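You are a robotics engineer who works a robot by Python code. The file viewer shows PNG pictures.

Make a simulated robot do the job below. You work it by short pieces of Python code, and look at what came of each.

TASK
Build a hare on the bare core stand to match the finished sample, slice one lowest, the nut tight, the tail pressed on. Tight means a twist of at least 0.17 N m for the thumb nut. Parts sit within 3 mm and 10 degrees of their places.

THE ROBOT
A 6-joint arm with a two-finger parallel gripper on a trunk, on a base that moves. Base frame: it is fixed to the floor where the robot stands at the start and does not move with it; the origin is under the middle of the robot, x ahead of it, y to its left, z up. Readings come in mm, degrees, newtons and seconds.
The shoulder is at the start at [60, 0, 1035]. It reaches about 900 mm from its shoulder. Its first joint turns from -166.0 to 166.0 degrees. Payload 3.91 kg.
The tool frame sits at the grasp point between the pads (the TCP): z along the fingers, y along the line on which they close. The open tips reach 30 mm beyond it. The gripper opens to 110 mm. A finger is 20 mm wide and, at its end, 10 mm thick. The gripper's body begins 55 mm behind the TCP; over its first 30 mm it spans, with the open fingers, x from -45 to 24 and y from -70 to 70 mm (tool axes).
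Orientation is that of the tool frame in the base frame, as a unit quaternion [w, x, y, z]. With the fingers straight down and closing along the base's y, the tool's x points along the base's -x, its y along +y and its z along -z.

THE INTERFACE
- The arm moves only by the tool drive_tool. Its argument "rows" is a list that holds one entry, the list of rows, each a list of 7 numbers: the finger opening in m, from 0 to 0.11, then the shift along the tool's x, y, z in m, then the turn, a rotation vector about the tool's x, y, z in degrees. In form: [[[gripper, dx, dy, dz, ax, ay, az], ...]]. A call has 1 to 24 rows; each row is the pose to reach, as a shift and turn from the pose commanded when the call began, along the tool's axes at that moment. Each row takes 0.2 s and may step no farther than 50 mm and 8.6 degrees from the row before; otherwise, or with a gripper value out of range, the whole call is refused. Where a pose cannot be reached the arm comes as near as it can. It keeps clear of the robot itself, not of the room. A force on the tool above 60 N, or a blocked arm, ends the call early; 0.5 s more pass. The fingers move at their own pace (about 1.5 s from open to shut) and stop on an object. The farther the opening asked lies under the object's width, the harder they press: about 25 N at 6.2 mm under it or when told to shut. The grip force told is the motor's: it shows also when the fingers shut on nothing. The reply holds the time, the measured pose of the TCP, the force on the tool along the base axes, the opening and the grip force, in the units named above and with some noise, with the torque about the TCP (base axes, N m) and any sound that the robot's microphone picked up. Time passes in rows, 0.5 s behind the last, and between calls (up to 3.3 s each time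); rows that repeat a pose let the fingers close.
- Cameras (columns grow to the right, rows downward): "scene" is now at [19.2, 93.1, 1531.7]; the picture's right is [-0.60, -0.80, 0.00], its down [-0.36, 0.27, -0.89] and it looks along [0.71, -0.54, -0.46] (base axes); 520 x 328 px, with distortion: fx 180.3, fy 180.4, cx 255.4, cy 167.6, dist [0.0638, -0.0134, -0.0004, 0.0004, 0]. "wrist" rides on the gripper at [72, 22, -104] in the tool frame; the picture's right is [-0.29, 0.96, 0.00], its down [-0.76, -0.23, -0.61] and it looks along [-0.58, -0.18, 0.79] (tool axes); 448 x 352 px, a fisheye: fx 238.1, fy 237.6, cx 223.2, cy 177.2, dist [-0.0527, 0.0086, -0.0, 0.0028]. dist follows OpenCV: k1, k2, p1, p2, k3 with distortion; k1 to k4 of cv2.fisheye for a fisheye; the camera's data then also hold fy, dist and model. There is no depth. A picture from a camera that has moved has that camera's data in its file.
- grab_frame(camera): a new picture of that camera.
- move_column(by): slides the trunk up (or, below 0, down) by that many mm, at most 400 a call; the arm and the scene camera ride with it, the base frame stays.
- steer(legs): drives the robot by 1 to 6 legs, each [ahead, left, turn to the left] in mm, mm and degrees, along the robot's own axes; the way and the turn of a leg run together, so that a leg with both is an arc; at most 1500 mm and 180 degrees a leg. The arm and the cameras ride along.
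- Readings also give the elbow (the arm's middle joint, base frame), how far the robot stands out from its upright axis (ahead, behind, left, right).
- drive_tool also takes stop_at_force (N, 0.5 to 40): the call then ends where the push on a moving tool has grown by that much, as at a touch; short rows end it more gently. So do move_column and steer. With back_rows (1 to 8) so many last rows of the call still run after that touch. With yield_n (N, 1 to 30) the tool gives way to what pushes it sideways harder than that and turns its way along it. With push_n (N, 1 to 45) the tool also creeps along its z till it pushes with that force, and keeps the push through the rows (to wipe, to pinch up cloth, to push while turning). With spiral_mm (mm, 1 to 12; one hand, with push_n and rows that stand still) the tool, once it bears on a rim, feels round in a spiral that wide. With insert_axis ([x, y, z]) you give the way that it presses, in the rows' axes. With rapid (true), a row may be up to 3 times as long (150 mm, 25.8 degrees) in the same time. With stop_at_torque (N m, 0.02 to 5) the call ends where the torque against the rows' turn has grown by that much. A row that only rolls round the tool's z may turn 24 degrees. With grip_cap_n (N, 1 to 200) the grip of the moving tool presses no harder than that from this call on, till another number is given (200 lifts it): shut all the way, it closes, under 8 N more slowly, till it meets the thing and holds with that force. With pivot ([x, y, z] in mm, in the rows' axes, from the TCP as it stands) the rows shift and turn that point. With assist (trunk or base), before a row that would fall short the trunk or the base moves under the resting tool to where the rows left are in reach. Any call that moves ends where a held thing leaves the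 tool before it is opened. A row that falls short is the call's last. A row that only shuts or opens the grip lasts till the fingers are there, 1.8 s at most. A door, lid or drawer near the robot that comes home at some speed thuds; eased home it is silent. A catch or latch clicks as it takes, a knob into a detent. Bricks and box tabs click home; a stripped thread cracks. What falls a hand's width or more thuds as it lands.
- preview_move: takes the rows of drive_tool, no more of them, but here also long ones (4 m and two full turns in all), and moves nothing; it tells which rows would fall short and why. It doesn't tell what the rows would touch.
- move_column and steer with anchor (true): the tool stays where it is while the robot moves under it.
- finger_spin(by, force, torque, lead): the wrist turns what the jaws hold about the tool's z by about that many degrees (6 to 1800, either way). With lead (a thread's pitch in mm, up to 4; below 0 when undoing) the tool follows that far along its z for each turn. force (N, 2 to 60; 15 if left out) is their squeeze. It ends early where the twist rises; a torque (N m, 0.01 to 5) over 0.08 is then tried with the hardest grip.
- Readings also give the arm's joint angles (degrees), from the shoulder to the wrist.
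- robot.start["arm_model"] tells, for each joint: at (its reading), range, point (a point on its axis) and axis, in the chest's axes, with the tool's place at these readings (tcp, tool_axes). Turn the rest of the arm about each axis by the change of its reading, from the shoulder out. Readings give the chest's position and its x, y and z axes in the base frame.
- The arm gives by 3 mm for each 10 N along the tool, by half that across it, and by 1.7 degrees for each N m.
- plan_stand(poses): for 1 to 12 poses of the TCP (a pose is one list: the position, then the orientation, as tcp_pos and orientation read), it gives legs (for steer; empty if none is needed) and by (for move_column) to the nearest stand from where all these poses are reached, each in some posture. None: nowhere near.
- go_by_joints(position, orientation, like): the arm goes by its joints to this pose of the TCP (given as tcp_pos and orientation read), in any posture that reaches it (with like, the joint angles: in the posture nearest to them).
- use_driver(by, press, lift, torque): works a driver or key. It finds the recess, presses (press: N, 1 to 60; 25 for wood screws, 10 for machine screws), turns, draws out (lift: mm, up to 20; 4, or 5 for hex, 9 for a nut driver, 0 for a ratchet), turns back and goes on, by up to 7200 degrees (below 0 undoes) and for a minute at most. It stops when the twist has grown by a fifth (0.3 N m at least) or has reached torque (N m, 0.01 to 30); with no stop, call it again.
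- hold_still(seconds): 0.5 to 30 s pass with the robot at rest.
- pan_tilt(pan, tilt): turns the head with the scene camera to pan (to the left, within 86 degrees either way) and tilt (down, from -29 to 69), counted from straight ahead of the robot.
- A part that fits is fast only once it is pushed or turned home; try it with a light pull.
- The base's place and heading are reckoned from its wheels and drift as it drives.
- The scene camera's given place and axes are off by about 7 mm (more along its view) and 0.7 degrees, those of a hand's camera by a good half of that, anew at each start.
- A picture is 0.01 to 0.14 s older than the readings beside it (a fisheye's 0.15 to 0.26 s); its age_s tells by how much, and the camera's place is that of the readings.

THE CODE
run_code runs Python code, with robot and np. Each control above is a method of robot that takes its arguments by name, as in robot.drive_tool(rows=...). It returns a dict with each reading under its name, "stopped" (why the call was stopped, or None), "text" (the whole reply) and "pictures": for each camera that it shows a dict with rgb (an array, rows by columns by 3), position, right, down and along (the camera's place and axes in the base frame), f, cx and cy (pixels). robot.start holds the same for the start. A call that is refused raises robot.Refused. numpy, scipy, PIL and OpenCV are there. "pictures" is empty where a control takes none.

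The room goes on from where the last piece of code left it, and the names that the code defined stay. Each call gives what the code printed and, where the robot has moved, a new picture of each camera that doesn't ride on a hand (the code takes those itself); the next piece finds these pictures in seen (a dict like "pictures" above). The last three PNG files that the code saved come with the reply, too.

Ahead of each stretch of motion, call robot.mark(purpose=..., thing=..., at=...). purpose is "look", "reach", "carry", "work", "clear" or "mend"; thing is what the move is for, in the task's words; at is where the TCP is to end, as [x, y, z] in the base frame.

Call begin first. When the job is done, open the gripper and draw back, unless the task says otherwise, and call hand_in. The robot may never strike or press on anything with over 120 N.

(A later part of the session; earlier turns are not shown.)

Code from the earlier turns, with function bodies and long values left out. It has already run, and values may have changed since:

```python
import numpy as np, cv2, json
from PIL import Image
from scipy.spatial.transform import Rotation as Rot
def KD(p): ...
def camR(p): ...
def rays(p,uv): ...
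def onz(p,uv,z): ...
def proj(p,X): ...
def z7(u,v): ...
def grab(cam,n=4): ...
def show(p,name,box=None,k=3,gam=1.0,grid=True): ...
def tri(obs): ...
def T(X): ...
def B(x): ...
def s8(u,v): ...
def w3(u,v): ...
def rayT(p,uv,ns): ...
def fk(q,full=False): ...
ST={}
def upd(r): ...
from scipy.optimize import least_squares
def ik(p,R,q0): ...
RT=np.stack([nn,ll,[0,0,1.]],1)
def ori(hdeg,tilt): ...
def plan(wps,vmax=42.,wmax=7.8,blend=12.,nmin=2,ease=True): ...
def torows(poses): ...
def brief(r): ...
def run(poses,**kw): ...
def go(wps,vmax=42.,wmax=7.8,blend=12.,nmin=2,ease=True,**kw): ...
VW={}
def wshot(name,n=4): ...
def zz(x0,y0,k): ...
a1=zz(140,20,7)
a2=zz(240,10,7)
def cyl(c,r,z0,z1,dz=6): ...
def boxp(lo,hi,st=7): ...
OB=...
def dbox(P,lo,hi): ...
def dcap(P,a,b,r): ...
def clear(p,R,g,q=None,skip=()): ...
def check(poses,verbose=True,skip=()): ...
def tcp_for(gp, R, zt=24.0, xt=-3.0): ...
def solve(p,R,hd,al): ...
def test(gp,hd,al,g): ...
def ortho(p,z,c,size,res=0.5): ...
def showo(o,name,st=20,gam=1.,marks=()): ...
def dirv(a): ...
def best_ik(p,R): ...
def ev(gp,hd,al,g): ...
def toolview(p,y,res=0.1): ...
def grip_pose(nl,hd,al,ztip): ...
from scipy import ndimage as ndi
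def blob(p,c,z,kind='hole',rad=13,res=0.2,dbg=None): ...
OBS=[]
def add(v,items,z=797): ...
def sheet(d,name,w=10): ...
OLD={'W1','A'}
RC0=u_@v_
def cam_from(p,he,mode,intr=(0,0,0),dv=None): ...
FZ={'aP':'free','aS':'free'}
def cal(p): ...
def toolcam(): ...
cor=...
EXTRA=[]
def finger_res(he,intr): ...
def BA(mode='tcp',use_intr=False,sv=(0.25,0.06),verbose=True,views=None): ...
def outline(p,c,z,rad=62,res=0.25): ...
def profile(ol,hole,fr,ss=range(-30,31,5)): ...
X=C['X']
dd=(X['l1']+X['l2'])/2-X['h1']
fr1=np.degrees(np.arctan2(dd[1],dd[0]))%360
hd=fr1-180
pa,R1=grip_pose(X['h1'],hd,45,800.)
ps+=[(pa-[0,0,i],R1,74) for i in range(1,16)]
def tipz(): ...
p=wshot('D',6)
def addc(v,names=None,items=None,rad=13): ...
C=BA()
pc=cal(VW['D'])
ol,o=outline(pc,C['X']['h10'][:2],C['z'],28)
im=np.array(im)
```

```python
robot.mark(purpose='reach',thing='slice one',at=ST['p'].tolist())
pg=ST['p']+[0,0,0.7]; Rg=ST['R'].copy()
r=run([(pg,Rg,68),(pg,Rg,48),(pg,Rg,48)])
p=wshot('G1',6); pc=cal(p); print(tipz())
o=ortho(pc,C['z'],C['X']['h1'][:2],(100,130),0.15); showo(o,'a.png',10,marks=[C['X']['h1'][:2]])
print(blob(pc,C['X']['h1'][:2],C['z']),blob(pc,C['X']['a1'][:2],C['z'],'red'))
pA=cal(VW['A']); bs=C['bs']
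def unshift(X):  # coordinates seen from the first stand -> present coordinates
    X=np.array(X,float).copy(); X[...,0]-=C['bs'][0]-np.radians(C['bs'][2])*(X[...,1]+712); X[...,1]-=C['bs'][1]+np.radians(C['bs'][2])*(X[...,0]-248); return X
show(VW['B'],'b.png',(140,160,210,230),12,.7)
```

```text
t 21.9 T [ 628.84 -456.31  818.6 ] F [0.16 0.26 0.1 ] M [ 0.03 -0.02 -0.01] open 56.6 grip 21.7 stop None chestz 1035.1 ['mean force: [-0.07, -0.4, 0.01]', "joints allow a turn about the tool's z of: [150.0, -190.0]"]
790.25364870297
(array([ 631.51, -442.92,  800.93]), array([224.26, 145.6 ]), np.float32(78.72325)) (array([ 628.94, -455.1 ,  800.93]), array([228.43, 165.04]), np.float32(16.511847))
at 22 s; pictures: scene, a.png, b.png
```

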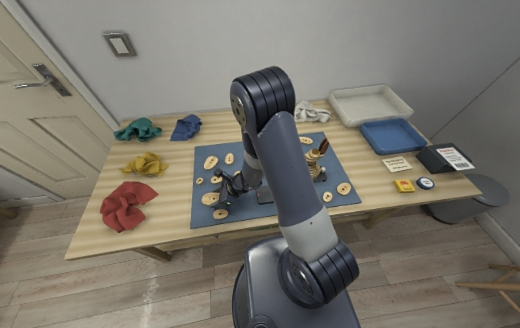

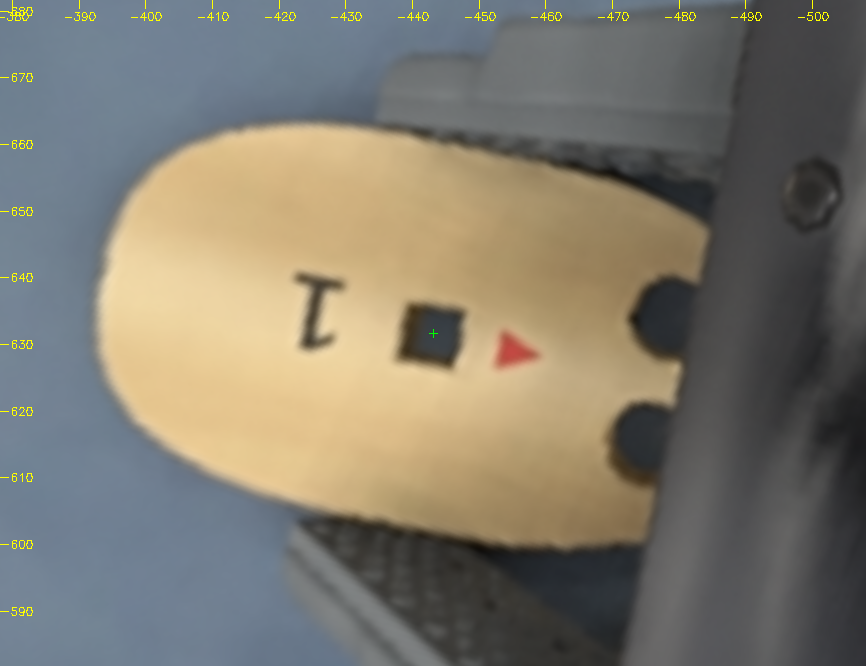

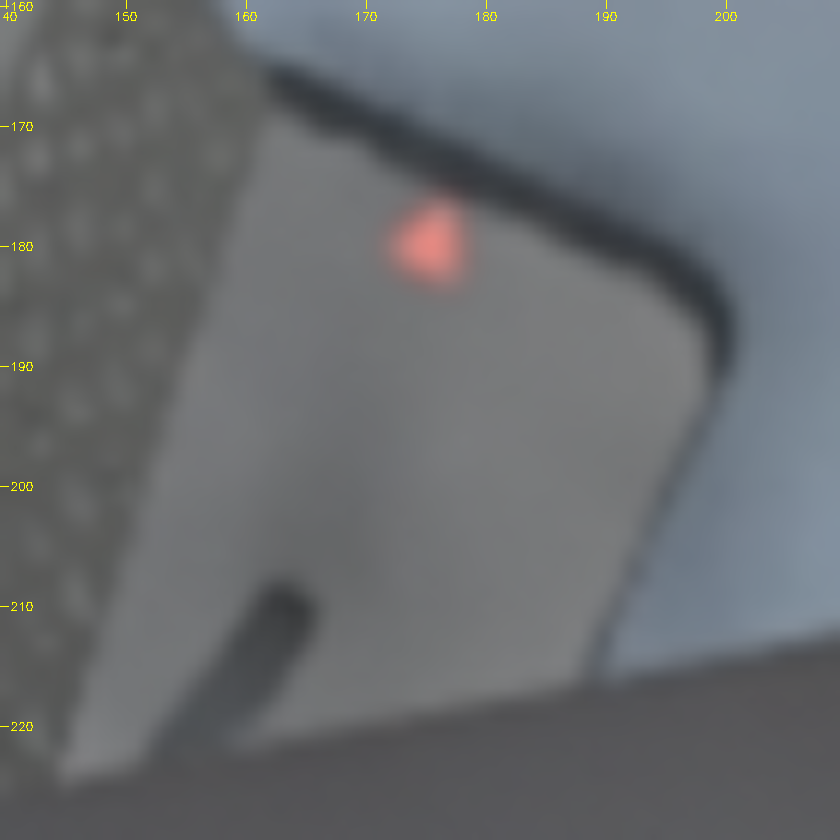

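```python
pA=cal(VW['A']); pB=cal(VW['B'])
foot=T(onz(pB,[(162.6,210.8)],808.8)[0]); print(foot, unshift(T(onz(pA,[a2(428,273)],808.8)[0])))
print(unshift(rayT(pA,a2(751,419),[606,609,612])))
print(unshift(rayT(pA,a1(460,960),[668,672,676])), unshift(T(onz(pA,[a1(731,547)],808.8)[0])))
for k in('rod','sample','rack'): OB[k]=OB[k]+[5.5,-7,3]
OB['table']=boxp((478,-1400,790),(1200,100,801),20)
ROD=np.array([609.,-690.]); ZT=981.
HELD={}
def hold(name,holeT,frdeg):
    """store pose of the held part (origin: hole centre on top face; x: its front) in the tool frame"""
    Ro=RT@Rot.from_euler('z',frdeg,degrees=True).as_matrix()
    HELD.update(name=name,p=ST['R'].T@(B(holeT)-ST['p']),R=ST['R'].T@Ro)
def tool_for(holeT,frdeg):
    Ro=RT@Rot.from_euler('z',frdeg,degrees=True).as_matrix(); R=Ro@HELD['R'].T
    return B(holeT)-R@HELD['p'],R
def held_now():
    Ro=RT.T@ST['R']@HELD['R']; return T(ST['p']+ST['R']@HELD['p']),Rot.from_matrix(Ro).as_euler('zyx',degrees=True)
hold(1,np.array([631.51,-442.92,C['z']]),258.5); print(HELD)
g=48
wps=[(*tool_for([631.5,-443,830],266),g),(*tool_for([630,-470,935],350),g),(*tool_for([612,-560,1003],55),g),(*tool_for([609,-615,1003],82),g)]
ps=plan(wps,wmax=8.4,blend=20); check(ps)
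robot.mark(purpose='carry',thing='slice one onto the core rod',at=tool_for([609,-690,819],90)[0].tolist())
if min(v[0] for k,v in ST['mn'].items() if k!='table')>15:
    run(ps); p=wshot('E',8); show(p,'a.png',(0,0,448,260),3); print(held_now())
```

```text
[ 609.49 -688.6   808.8 ] [ 610.83 -687.5   808.8 ]
[[ 605.74 -695.44  990.73]
 [ 608.75 -690.58  980.92]
 [ 611.75 -685.72  971.11]]
[[ 667.73 -858.44  985.08]
 [ 671.73 -860.32  978.26]
 [ 675.73 -862.21  971.44]] [ 675.67 -803.89  808.8 ]
{'name': 1, 'p': array([-2.85, -0.04, 22.15]), 'R': array([[-0.71,  0.  ,  0.71],
       [ 0.  ,  1.  , -0.  ],
       [-0.71, -0.  , -0.71]])}
rows 24 ok True q end [-40.11  27.97  94.3  -29.22  93.13 -35.52] max step [ 1.67  2.98  4.82 15.97  6.14  8.93] clear {'rod': (24, 'wrist'), 'table': (38, 'body')}
t 26.9 T [ 607.91 -602.63 1019.9 ] F [ 1.13 -0.46  0.1 ] M [0.02 0.01 0.  ] open 56.6 grip 21.0 stop None chestz 1035.1 ["joints allow a turn about the tool's z of: [200.0, -130.0]"]
(array([ 606.08, -616.17, 1002.23]), array([82.  , -0.06, -0.02]))
at 27 s; pictures: scene, a.png
```

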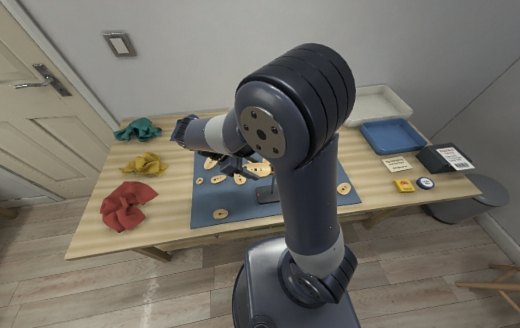

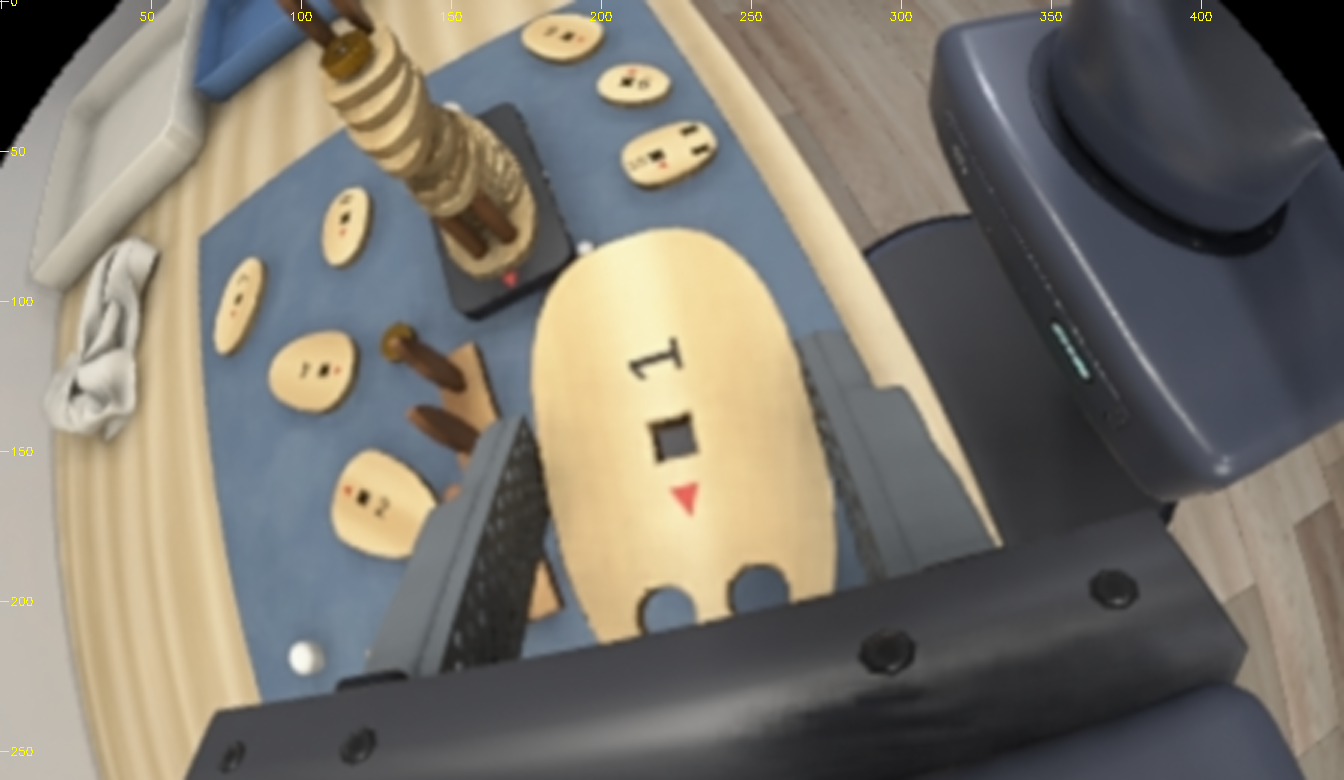

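```python
pE=cal(VW['E']); print(proj(pE,B([[609,-690,981],[609,-760,826],[609,-689,809]])))
def seen1(v,f,z=None):
    o=[x for x in OBS if x[0]==v and x[1]==f][0]; X=T(onz(cal(VW[v]),[o[2]],z or C['z'])[0]); return unshift(X) if v in OLD else X
it={f:seen1('A',f) for f in('h2','a2','h4','a4','h7','a7','h6','a6','h9','a9','h15','a15')}; it['aS']=seen1('A','aS',808.8)
sheet(addc('E',items=it),'a.png')
C=BA(); print(toolcam()['position'])
show(VW['E'],'b.png',(85,0,250,130),8,.8)
```

```text
[[195.46  73.69]
 [214.06  89.19]
 [232.55 132.38]]
tcp cost 173.9 he [ 1.66  5.38  6.22 -0.25 -0.21 -0.38] sd [0.49 0.48 1.32 0.11 0.09 0.14] intr [ 0.  0. -0.] base [-6.42  4.25 -0.66] plane 800.8590518329939 [-0.05 -0.09] 1.4083637034413061
   A 26 rms 0.47 [-2.01 -0.13 -0.35 -0.05  0.07 -0.06]
   B 13 rms 0.11 [ 0.19  0.57 -0.36  0.11 -0.03  0.09]
   C 8 rms 0.05 [-0.29 -0.    0.22  0.01  0.03  0.03]
   D 7 rms 0.07 [-0.06  0.04  0.07  0.03 -0.01  0.09]
   E 13 rms 0.27 [ 0.    0.12  0.27  0.09 -0.15 -0.85]
   W1 6 rms 0.13 [ 0.27  0.1   0.27  0.1   0.2  -0.05]
[  65.81   21.26 -103.34]
at 27 s; pictures: a.png, b.png
```

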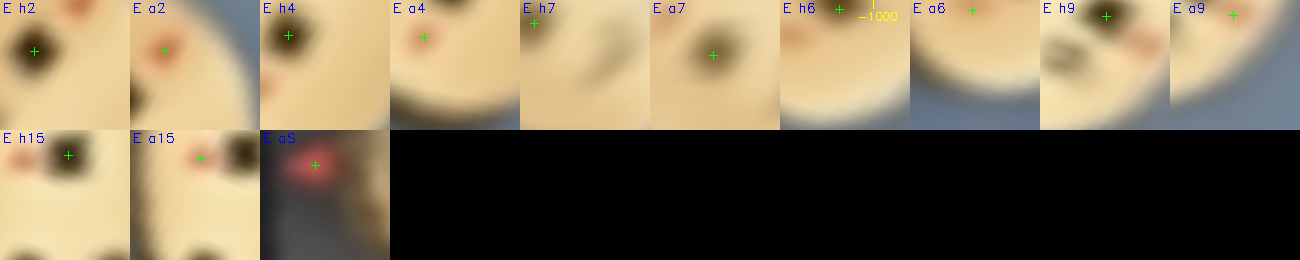

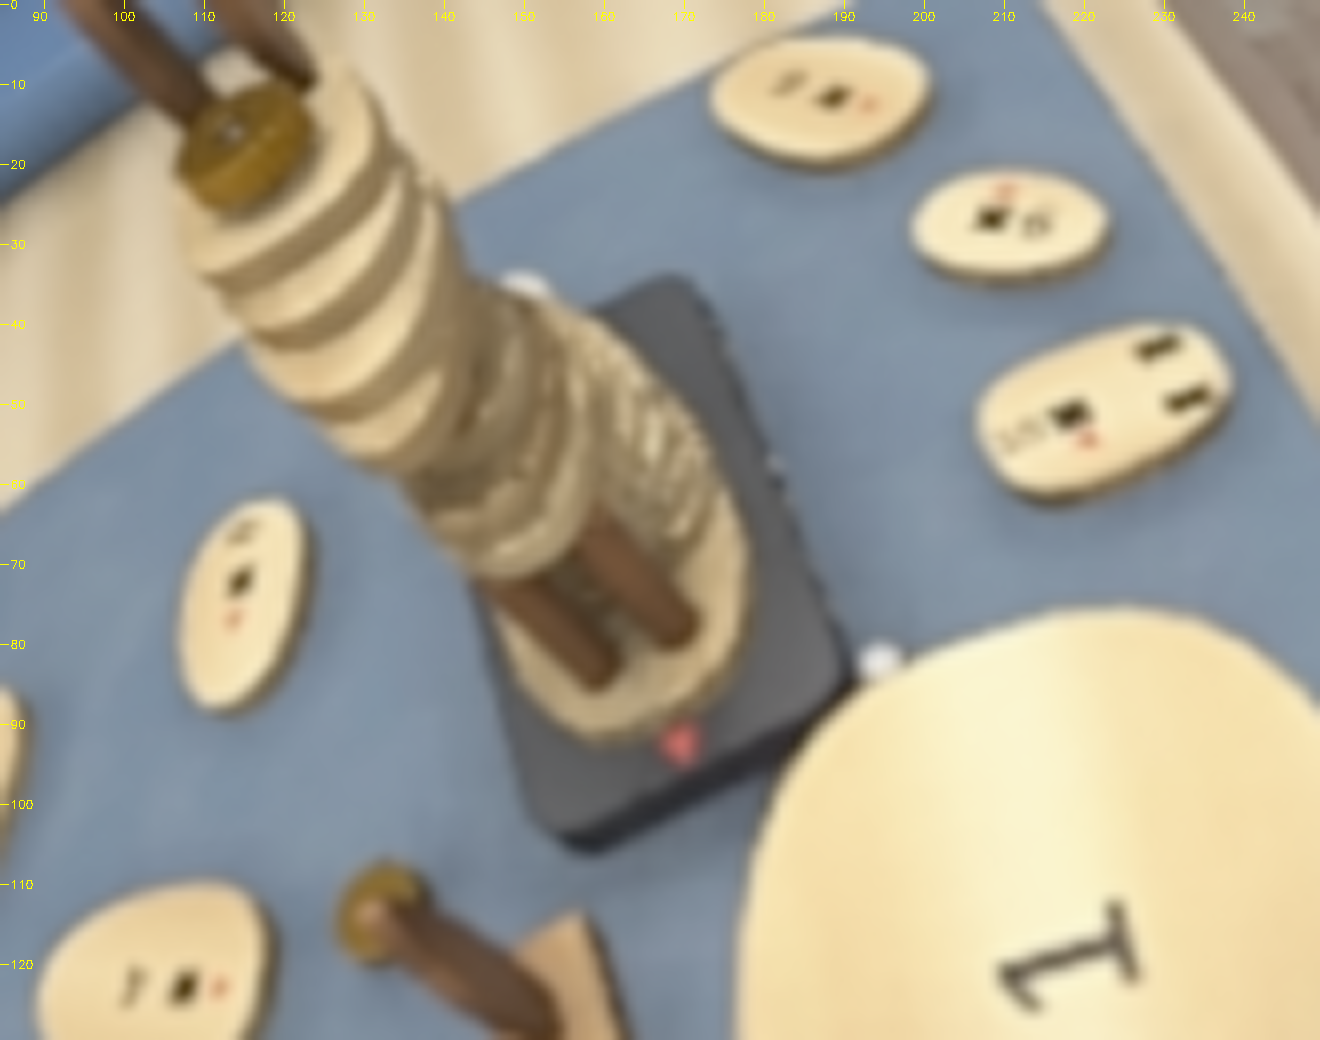

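```python
p=VW['E']; print(p['Rt'].T@(p['position']-p['tcp']),Rot.from_matrix((p['Rt']@RC0).T@camR(p)).as_rotvec(degrees=True))
for k in VW: p=VW[k]; print(k,T(p['tcp']),T(p['position']-p['tcp']-p['Rt']@np.array([72,22,-104.])),p['Rt'].T@(p['position']-p['tcp']),Rot.from_matrix((p['Rt']@RC0).T@camR(p)).as_rotvec(degrees=True))
e8=zz(85,0,8)
def addpx(v,items,rad=11):
    pc=cal(VW[v]); it={}
    for nm,uv in items.items():
        z=808.8 if nm in FZ else C['z']; it[nm]=T(onz(pc,[uv],z)[0])
    return addc(v,items=it,rad=rad)
d=addpx('E',dict(h6=e8(833,97),a6=e8(870,103),h9=e8(992,218),a9=e8(1007,191),h15=e8(1070,414),a15=e8(1088,440),h4=e8(183,987),a4=e8(219,987),h2=w3(364,498),a2=w3(349,490),h7=w3(240,299),a7=w3(234,313),aS=e8(680,744),h8=e8(238,581),a8=e8(233,619)))
sheet(d,'a.png')
C['he']=np.array([.65,4.75,4.62,-.27,-.09,.12]); C['z']=800.9
for mode in('cam','tcp'):
    for ui in(False,True): C2=BA(mode,ui); print(C2['X']['h1'],C2['X']['aP'])
```

```text
[  72.86   22.   -105.6 ] [ 0.05 -0.1   0.07]
W1 [  486.55 -1029.18  1035.2 ] [-2.1  -0.02  0.9 ] [  74.1    21.92 -104.9 ] [ 0.1  -0.04  0.01]
A [ 609.25 -817.85 1095.4 ] [-1.03  1.2   0.25] [  73.03   23.19 -104.25] [-0.04 -0.09 -0.09]
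B [ 660.   -520.68  999.6 ] [-2.44  0.98  1.89] [  74.81   20.75 -105.  ] [-0.02  0.09  0.15]
C [ 626.05 -446.51  864.7 ] [-1.34  1.47  2.96] [  74.92   20.39 -105.26] [ 0.09 -0.05  0.28]
D [ 628.62 -456.29  818.1 ] [-1.54 -0.47  0.04] [  71.49   20.58 -104.56] [ 0.12 -0.08  0.15]
G1 [ 628.84 -456.31  818.6 ] [-1.01 -0.17  0.91] [  72.38   21.04 -104.9 ] [ 0.04  0.01 -0.14]
E [ 607.91 -602.63 1019.9 ] [0.07 0.52 1.74] [  72.86   22.   -105.6 ] [ 0.05 -0.1   0.07]
cam cost 111.0 he [ 1.16  5.11  5.59 -0.1  -0.06  0.21] sd [0.48 0.46 1.22 0.09 0.07 0.1 ] intr [-0.  0.  0.] base [ 2.42  6.09 -0.07] plane 797.5494126559222 [0.42 0.8 ] 1.3180215697733186
   A 26 rms 0.10 [-0.11 -0.2   0.08  0.    0.02 -0.01]
   B 13 rms 0.10 [ 0.07 -0.13 -0.02 -0.06  0.01 -0.03]
   C 8 rms 0.08 [ 0.21 -0.2  -0.93 -0.09 -0.    0.1 ]
   D 7 rms 0.06 [-0.1   0.76  0.31  0.15 -0.01  0.07]
   E 13 rms 0.20 [-0.17 -0.03  0.1  -0.03  0.02 -1.63]
   W1 6 rms 0.10 [ 0.12  0.13  0.09 -0.01 -0.05  0.  ]
[ 630.81 -442.49  797.71] [ 610.36 -631.11  805.96]
cam cost 144.8 he [ 1.36  5.66  4.66 -0.4   0.14 -0.38] sd [0.52 0.8  1.31 0.23 0.25 0.14] intr [0.28 0.69 0.82] base [-4.89  4.81 -0.56] plane 800.5873660917107 [0.27 0.61] 1.6485887363081975
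   A 26 rms 0.18 [-0.13 -0.29  0.   -0.01  0.28 -0.02]
   B 13 rms 0.12 [ 0.16  0.17 -0.6   0.01 -0.01  0.1 ]
   C 8 rms 0.07 [ 0.11 -0.29 -0.64 -0.09  0.    0.11]
   D 7 rms 0.06 [-0.18  0.79  1.09  0.17 -0.01  0.07]
   E 13 rms 0.23 [ 0.06  0.13  0.19  0.05 -0.19 -1.  ]
   W1 6 rms 0.10 [ 0.24  0.24  0.26  0.22 -0.12 -0.  ]
[ 630.72 -443.79  800.69] [ 613.14 -630.1   810.24]
tcp cost 90.5 he [ 1.01  6.05  5.72 -0.   -0.19  0.19] sd [0.46 0.44 1.17 0.09 0.07 0.1 ] intr [ 0. -0.  0.] base [ 0.59  5.04 -0.26] plane 799.8381898000459 [-0.04  0.23] 1.2217675449789192
   A 26 rms 0.10 [ 0.61 -0.05 -0.19 -0.04  0.02  0.02]
   B 13 rms 0.08 [ 0.11 -0.05  0.01 -0.03 -0.02  0.  ]
   C 8 rms 0.05 [-0.16 -0.05  0.22  0.    0.02 -0.  ]
   D 7 rms 0.06 [ 0.05 -0.   -0.23 -0.01 -0.01  0.06]
   E 13 rms 0.20 [-0.07 -0.01  0.13 -0.02  0.   -1.52]
   W1 6 rms 0.10 [-0.07 -0.01  0.05  0.    0.01  0.02]
[ 631.42 -443.47  799.89] [ 611.31 -630.99  807.72]
tcp cost 93.5 he [ 1.21  6.81  5.48 -0.09 -0.33 -0.1 ] sd [0.49 0.69 1.21 0.21 0.23 0.11] intr [ 0.38 -0.7   0.63] base [-2.75  5.29 -0.64] plane 800.657863612874 [-0.17  0.41] 1.306473517250456
   A 26 rms 0.13 [ 0.02 -0.19 -0.13 -0.03  0.04  0.  ]
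   B 13 rms 0.10 [ 0.15  0.08 -0.31 -0.01 -0.01  0.1 ]
   C 8 rms 0.05 [-0.15 -0.08  0.18 -0.    0.02  0.01]
   D 7 rms 0.06 [ 0.02  0.08 -0.11  0.02 -0.02  0.08]
   E 13 rms 0.21 [ 0.06  0.12  0.21  0.04 -0.14 -1.06]
   W1 6 rms 0.10 [ 0.04  0.16  0.18  0.11 -0.02  0.01]
[ 631.43 -444.21  800.76] [ 612.84 -630.44  809.2 ]
at 27 s; pictures: a.png
```

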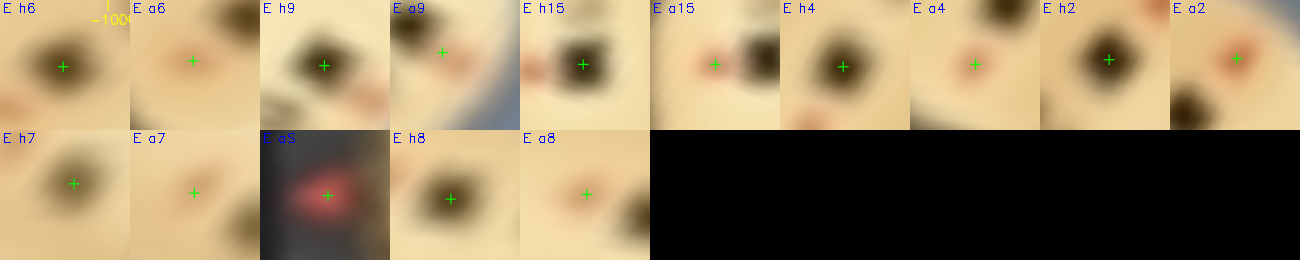

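```python
Eo=VW['E']; p=wshot('E',10); print(p['position']-Eo['position'],p['age_s'],np.abs(p['rgb']-Eo['rgb']).mean())
show(p,'a.png',(85,0,250,130),8,.8)
a=cv2.cvtColor(Eo['rgb'][20:200,60:170],cv2.COLOR_RGB2GRAY); b=cv2.cvtColor(p['rgb'][20:200,60:170],cv2.COLOR_RGB2GRAY); print(cv2.phaseCorrelate(a,b))
```

```text
[0. 0. 0.] 0.218 1.5894527
((-0.011877722090304133, 0.0032923008274678978), 1.0000878544206973)
at 27 s; pictures: a.png
```

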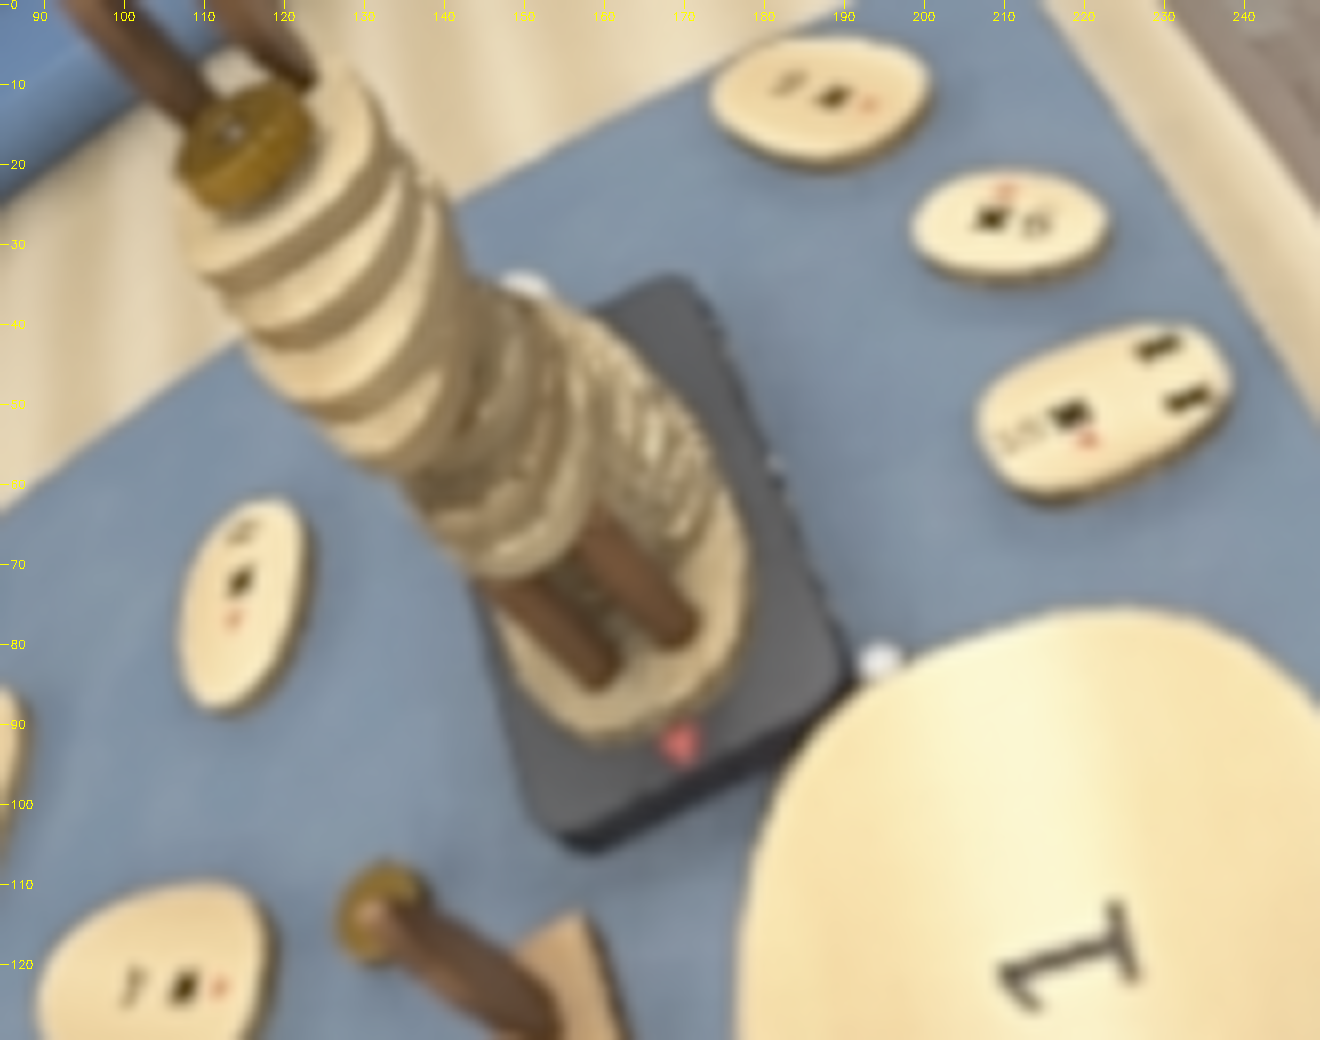

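```python
r=robot.hold_still(seconds=0.5); upd(r); brief(r)
p=wshot('E',10); print(p['position']-Eo['position'],p['age_s'],np.abs(p['rgb']-Eo['rgb']).mean())
show(p,'a.png',(85,0,250,130),8,.8)
b=cv2.cvtColor(p['rgb'][20:200,60:170],cv2.COLOR_RGB2GRAY); print(cv2.phaseCorrelate(a,b))
```

```text
t 27.4 T [ 608.42 -602.36 1019.5 ] F [-1.   -0.09 -1.2 ] M [-0.01 -0.02 -0.01] open 56.6 grip 21.0 stop None chestz 1035.1 ['mean force: [-0.33, 0.13, -0.28]']
[ 0.3 -0.8  0.3] 0.226 7.878166
((1.549380740266571, -1.1604751948480896), 0.3094294622209337)
at 27 s; pictures: scene, a.png
```

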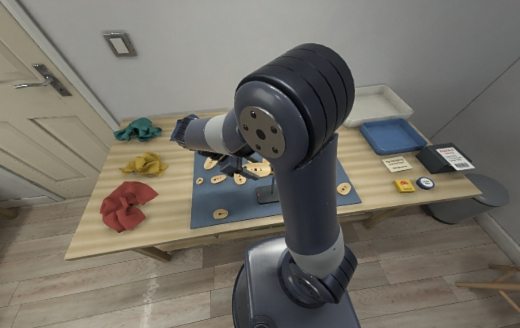

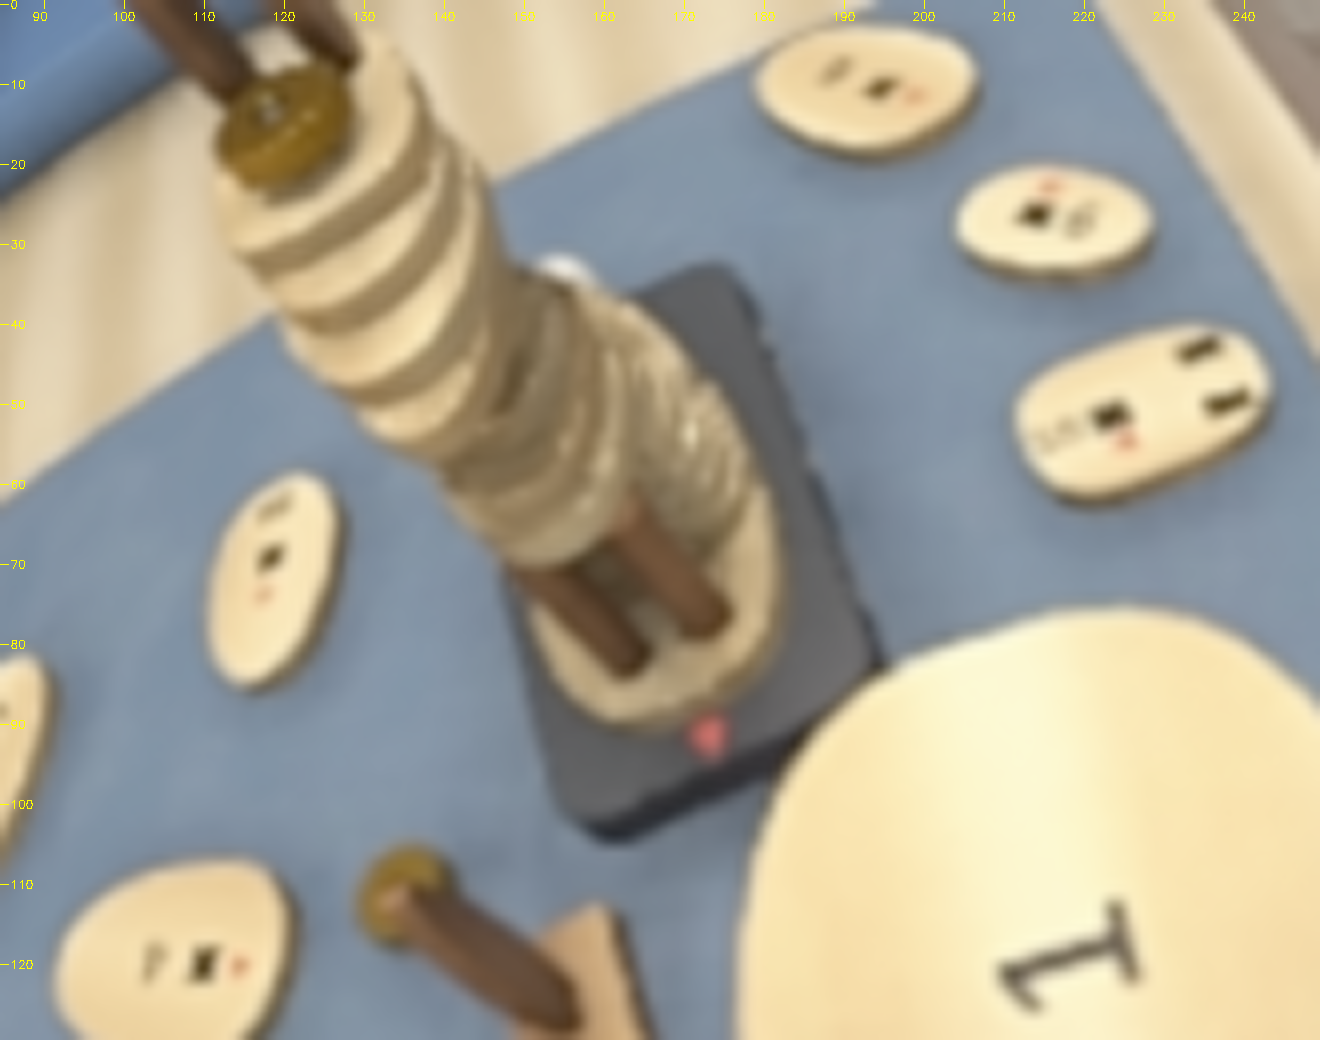

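```python
VW['Eo']=Eo; OBS[:]=[(('Eo' if o[0]=='E' else o[0]),o[1],o[2]) for o in OBS if (o[0],o[1])!=('E','a9')]
SV={'A':(2.5,.25),'B':(3,1.),'Eo':(3,2.),'D':(1.5,.15)}
FZ['tip']='free'
def setobs(v,f,uv): OBS[:]=[x for x in OBS if not(x[0]==v and x[1]==f)]; OBS.append((v,f,np.array(uv,float)))
def bright(p,uv,r=4,ch=2):
    x,y=int(round(uv[0])),int(round(uv[1])); a=p['rgb'][y-r:y+r+1,x-r:x+r+1,ch]; w=np.clip(a-(a.max()+np.median(a))/2,0,None)
    c=ndi.center_of_mass(w); return np.array([x-r+c[1],y-r+c[0]])
setobs('A','tip',bright(VW['A'],a2(751,419))); setobs('Eo','tip',bright(Eo,e8(879,661))); print(OBS[-2:])
def BA(mode='tcp',use_intr=False,sv=(0.25,0.06),verbose=True,views=None):
    obs=[o for o in OBS if views is None or o[0] in views]
    cnt={}
    for v,f,uv in obs: cnt[f]=cnt.get(f,0)+1
    obs=[o for o in obs if cnt[o[1]]>1]; Fs=sorted({o[1] for o in obs}); Vs=sorted({o[0] for o in obs})
    X0=[]
    for f in Fs:
        oo=[o for o in obs if o[1]==f]
        X0.append(C['X'][f] if f in C['X'] else T(tri([(cal(VW[o[0]]),o[2]) for o in oo])[0]) if f in FZ else T(onz(cal(VW[oo[-1][0]]),[oo[-1][2]],C['z'])[0]))
    X0=np.array(X0); free=np.array([f in FZ for f in Fs]); z0=C['z']
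    byv={v:([Fs.index(o[1]) for o in obs if o[0]==v],np.array([o[2] for o in obs if o[0]==v])) for v in Vs}
    sg={v:np.array([[.25 if o[1][0]=='a' else .13] for o in obs if o[0]==v]) for v in Vs}
    SVa=np.array([[SV.get(v,sv)[0]]*3+[SV.get(v,sv)[1]]*3 for v in Vs])
    def un(x): return x[:6],x[6:9],x[9:12],x[12:15],x[15:15+6*len(Vs)].reshape(-1,6),x[15+6*len(Vs):].reshape(-1,3)
    cache={}
    def res(x,det=False):
        he,intr,bs,pl,dv,dX=un(x); X=X0+dX; out=[]; dd={}
        for i,v in enumerate(Vs):
            idx,uv=byv[v]; Y=X[idx].copy()
            if v in OLD: Y[:,:2]=Y[:,:2]+bs[:2]+np.radians(bs[2])*np.c_[-(Y[:,1]+712),Y[:,0]-248]
            key=(he.tobytes(),intr.tobytes(),dv[i].tobytes(),Y.tobytes())
            if cache.get(v,(None,))[0]!=key: cache[v]=(key,proj(cam_from(VW[v],he,mode,intr,dv[i]),B(Y))-uv)
            e=cache[v][1]; out.append((e/sg[v]).ravel()); dd[v]=e
        if det: return dd
        zp=z0+pl[0]+pl[1]*(X[:,0]-700)/1000+pl[2]*(X[:,1]+700)/1000
        out+=[(X[:,2]-zp)[~free]/.1,pl[1:]/1.5,he[:3]/5,he[3:]/.5,intr/(np.array([1,2,2]) if use_intr else 1e-3),bs/np.array([2,2,.3]),(dv/SVa).ravel()]
        out+=[np.atleast_1d(e(he,intr,z0+pl[0],dict(zip(Fs,X)))) for e in EXTRA]
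        return np.concatenate(out)
    x0=np.zeros(15+6*len(Vs)+3*len(Fs)); x0[:6]=C['he']
    o=least_squares(res,x0,max_nfev=8); o=least_squares(res,o.x,loss='soft_l1',f_scale=2,max_nfev=8)
    he,intr,bs,pl,dv,dX=un(o.x); sd=np.sqrt(np.diag(np.linalg.pinv(o.jac.T@o.jac)))
    if verbose:
        print(mode,'cost %.1f'%o.cost,'he',he,'sd',sd[:6],'intr',intr,'base',bs,'plane',z0+pl[0],pl[1:],sd[12])
        dd=res(o.x,True)
        for i,v in enumerate(Vs): print('  ',v,len(dd[v]),'rms %.2f'%np.sqrt((dd[v]**2).mean()),T(dv[i][:3]),T(dv[i][3:]))
    return dict(he=he,intr=intr,X=dict(zip(Fs,X0+dX)),sd=dict(zip(Fs,un(sd)[5])),dv=dict(zip(Vs,dv)),mode=mode,z=z0+pl[0],bs=bs)
C['X']={}
cor.pop('B',None)
d=addpx('E',dict(h6=e8(880,88),a6=e8(915,94),h9=e8(1036,214),h15=e8(1110,416),a15=e8(1127,441),h4=e8(203,965),a4=e8(239,965),aS=e8(708,736),h8=e8(270,556),a8=e8(263,594)))
d+=addc('E',items={f:seen1('A',f) for f in('h2','a2','h7','a7')})
d+=addc('G1',items={f:seen1('C',f) for f in('h10','a10','h12','a12','h3')})
sheet(d,'a.png')
C=BA(); print(toolcam()['position'],{k:(C['X'][k],C['sd'][k]) for k in('tip','aP','h1','h2')})
```

```text
[('A', 'tip', array([347.06,  69.45])), ('Eo', 'tip', array([195.14,  82.88]))]
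tcp cost 25.0 he [ 0.08  4.49  5.07 -0.05 -0.05  0.29] sd [0.67 0.75 2.53 0.13 0.1  0.2 ] intr [0. 0. 0.] base [-0.12 -0.97  0.04] plane 800.976113712836 [0.39 1.28] 2.7018484254478126
   A 27 rms 0.08 [-1.24 -0.49 -1.51] [-0.18 -0.21 -0.05]
   B 13 rms 0.08 [ 0.45  0.81 -0.05] [-0.22 -0.09 -0.15]
   C 8 rms 0.06 [ 0.02 -0.03  0.11] [ 0.   -0.01 -0.05]
   D 7 rms 0.06 [ 0.31 -0.31 -0.24] [ 0.03 -0.03  0.01]
   E 14 rms 0.09 [ 0.03 -0.04  0.03] [-0.02  0.01 -0.04]
   Eo 15 rms 0.07 [ 1.08  3.99 -0.09] [ 0.02 -0.06 -1.92]
   G1 5 rms 0.08 [-0.08  0.04 -0.14] [-0.01  0.02  0.12]
   W1 6 rms 0.13 [0.01 0.02 0.02] [ 0.01 -0.01 -0.  ]
[  67.61   20.15 -103.71] {'tip': (array([ 610.4 , -685.1 ,  972.06]), array([0.76, 0.83, 2.61])), 'aP': (array([ 611.18, -628.96,  809.39]), array([0.67, 0.59, 2.87])), 'h1': (array([ 632.04, -442.38,  801.27]), array([0.44, 0.63, 2.71])), 'h2': (array([ 808.04, -726.59,  800.99]), array([1.13, 0.98, 2.7 ]))}
at 27 s; pictures: a.png
```

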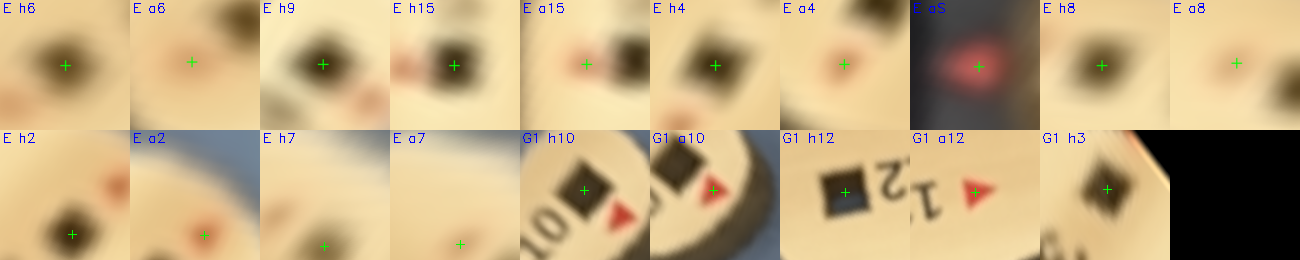

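```python
def calv(v):
    q=cam_from(VW[v],C['he'],'tcp',C['intr'],C['dv'].get(v))
    if v in OLD:
        bs=C['bs']; Rz=Rot.from_euler('z',-bs[2],degrees=True).as_matrix(); c0=B([248,-712,0])
        q['position']=Rz@(q['position']-c0-B([bs[0],bs[1],0]))+c0
        for k in('right','down','along'): q[k]=Rz@q[k]
    return q
def overlay(pc,box,k,lines,gam=.7):
    x0,y0,x1,y1=box; c=cv2.resize(np.clip(pc['rgb'],0,255).astype(np.float32)[y0:y1,x0:x1],None,fx=k,fy=k,interpolation=cv2.INTER_CUBIC)
    c=(255*np.clip(c/255,0,1)**gam).astype(np.uint8).copy()
    for L in lines:
        L=np.atleast_2d(np.array(L,float))
        if len(L)>1: L=np.concatenate([np.linspace(L[i],L[i+1],8) for i in range(len(L)-1)])
        uv=(proj(pc,B(L))-[x0,y0]+.5)*k-.5
        if len(L)==1: cv2.drawMarker(c,tuple(int(round(x)) for x in uv[0]),(0,255,0),cv2.MARKER_CROSS,9,1)
        else: cv2.polylines(c,[np.round(uv*16).astype(np.int32)],False,(0,255,0),1,cv2.LINE_AA,4)
    return c
def sq(c,a,z,w=4,w2=None): 
    w2=w2 or w; return [np.r_[c[:2],z]+dirv(a)*w*i+dirv(a+90)*w2*j for i,j in((1,1),(1,-1),(-1,-1),(-1,1),(1,1))]
def circ(c,r,z): return [np.r_[c[:2],z]+dirv(a)*r for a in range(0,361,20)]
tip=C['X']['tip']; ZP=C['X']['aP'][2]
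Ls=[sq(tip,90,ZP),sq(tip,90,ZP+143),circ(tip,2.5,tip[2])]
Image.fromarray(overlay(calv('A'),(290,38,355,80),18,Ls)).save('a.png')
Image.fromarray(np.hstack([overlay(calv('B'),(145,195,180,228),16,Ls),overlay(calv('W1'),(405,92,440,125),16,Ls)])).save('b.png')
showo(ortho(calv('A'),ZP,(610,-697),(110,190),0.15),'c.png',10,marks=[tip[:2],C['X']['aP'][:2]])
```

```text
at 27 s; pictures: a.png, b.png, c.png
```

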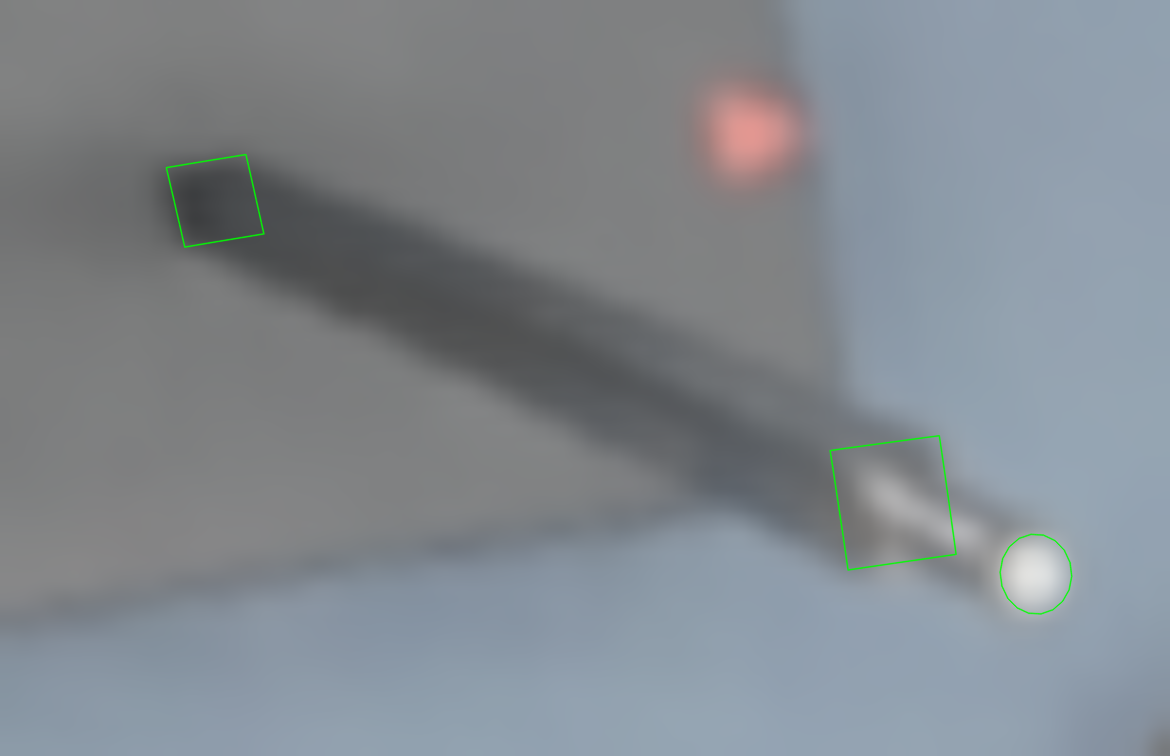

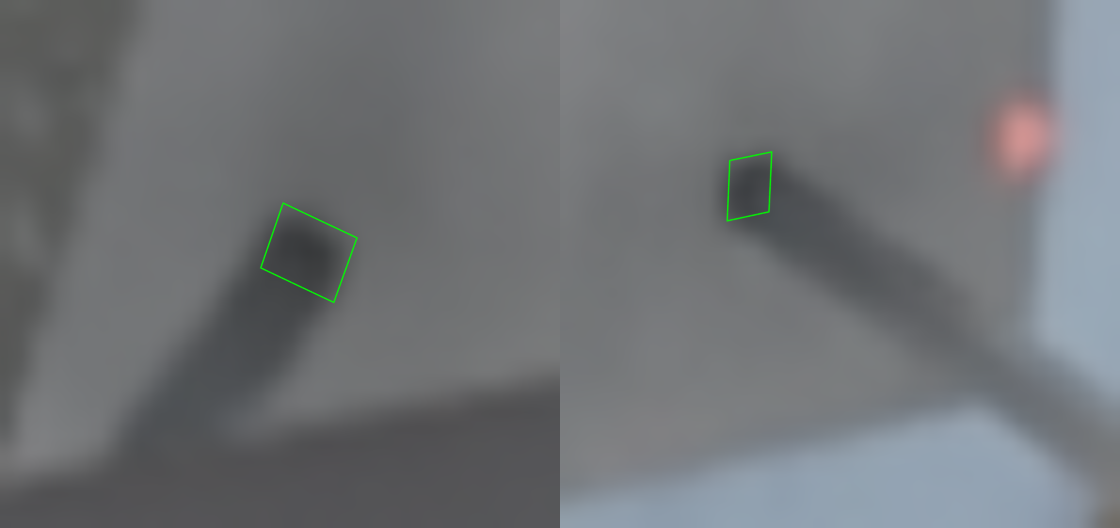

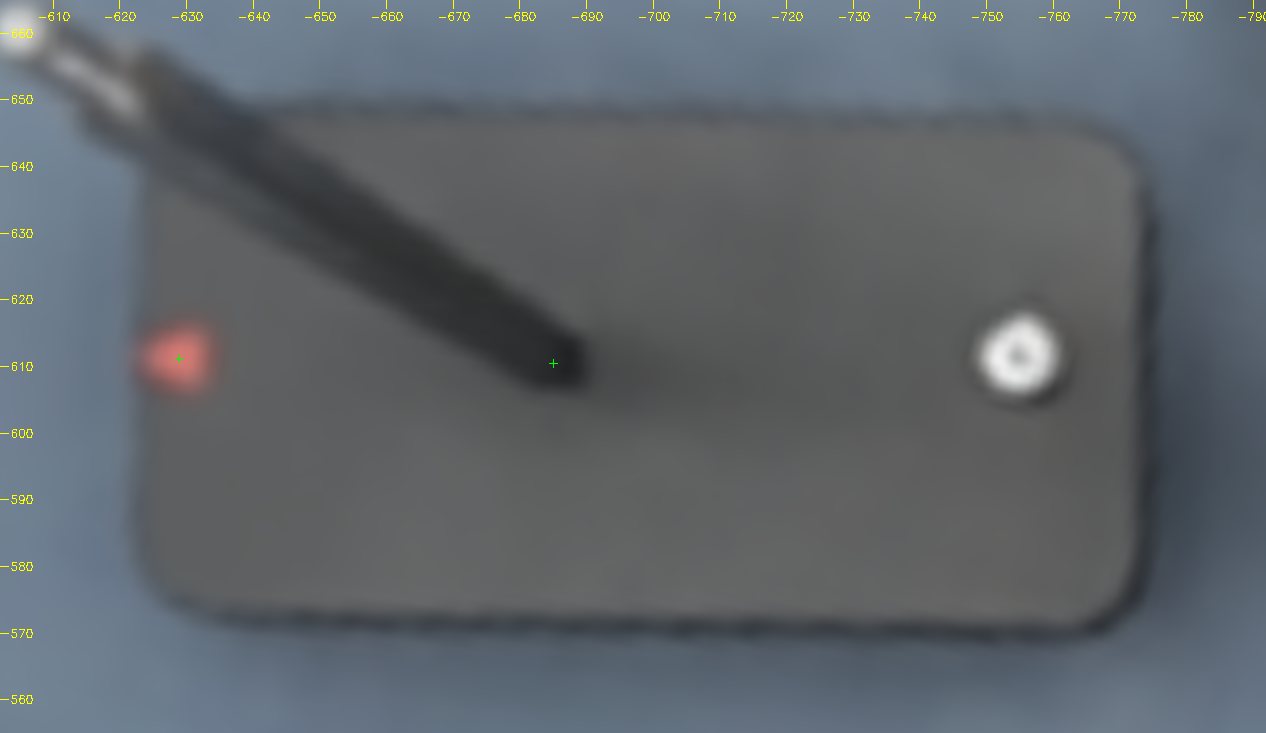

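```python
ROD=tip[:2].copy(); ZT=tip[2]; HS=89.2
OB['rod']=cyl(ROD,4,ZP,ZT+1,4)
def holefit(pc,c,z,a0,rad=9,res=0.1):
    """fit a square to the dark opening in the top face; returns centre, angle, side"""
    im,n_,l_=ortho(pc,z,c,(2*rad,2*rad),res); f=im[...,0]
    def edges(c,a,w):
        P=[]
        for k in range(4):
            u=dirv(a+90*k)[:2]; v=dirv(a+90*k+90)[:2]
            for t in np.linspace(-2.6,2.6,9):
                ss=np.arange(w-1.4,w+1.5,.05); Q=c+np.outer(ss,u)+t*v
                g=ndi.map_coordinates(f,[(n_[0]-Q[:,0])/res,(l_[0]-Q[:,1])/res],order=1)
                d=np.gradient(ndi.gaussian_filter1d(g,3)); i=np.argmax(d); w_=np.clip(d-d[i]*.5,0,None)*(abs(ss-ss[i])<.9)
                P.append((k,*(c+u*(w_@ss/max(w_.sum(),1e-9))+t*v)))
        return np.array(P)
    x=np.array([c[0],c[1],a0,4.4])
    for it in range(3):
        P=edges(x[:2],x[2],x[3])
        x=least_squares(lambda x:np.array([(p[1:]-x[:2])@dirv(x[2]+90*p[0])[:2]-x[3] for p in P]),x,loss='soft_l1',f_scale=.08).x
    return np.r_[x[:2],z],x[2],2*x[3]
pc=cal(VW['G1']); hc,ha,hw=holefit(pc,(631.6,-442.4),C['z'],258.5); print(hc,ha,hw)
ar=blob(pc,hc[:2]+dirv(ha)[:2]*12.4,C['z'],'red')[0]; print(np.degrees(np.arctan2(*(ar-hc)[1::-1]))%360)
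pn,Rn=ST['p'].copy(),ST['R'].copy(); ST['p'],ST['R']=VW['G1']['tcp'],VW['G1']['Rt']; hold(1,hc,258.3); ST['p'],ST['R']=pn,Rn
h,e=held_now(); print(h,e,holefit(cal(VW['E']),h[:2],h[2],e[0]))
def settle(name,n=6):
    r=robot.hold_still(seconds=0.5); upd(r); ST['F']=T(r['mean force']) if 'mean force' in r else None; return wshot(name,n)
ps=plan([(*tool_for([ROD[0],ROD[1]+10,ZT+22],HS),48),(*tool_for([*ROD,ZT+13],HS),48)],vmax=25,blend=8); check(ps); run(ps)
p=settle('F',8); pc=cal(p); h,e=held_now(); print(h,e,ST['F'])
show(p,'a.png',(0,0,448,260),3)
Image.fromarray(overlay(pc,(205,125,245,165),20,[circ(ROD,3,ZT),sq(h,e[0],h[2],4.4)])).save('b.png')
```

```text
[ 631.36 -441.93  800.98] 261.25788481362156 8.891316265446683
258.411207198091
[ 606.79 -616.88 1001.88] [81.65 -0.12 -0.04] (array([ 606.77, -616.85, 1001.88]), np.float64(79.57139682154528), np.float64(8.580394920667555))
rows 5 ok True q end [-33.51  23.01 105.83 -37.12  81.42 -41.48] max step [2.01 1.87 3.43 2.52 3.36 2.39] clear {'rod': (20, 'fing')}
t 28.8 T [ 611.49 -668.17 1002.9 ] F [ 0.57  0.35 -0.6 ] M [ 0.01 -0.01  0.02] open 56.6 grip 21.3 stop None chestz 1035.1 ["joints allow a turn about the tool's z of: [210.0, -130.0]"]
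[ 611.77 -682.51  985.52] [89.22  0.17 -0.17] [-0.13  0.21 -0.44]
at 29 s; pictures: scene, a.png, b.png
```

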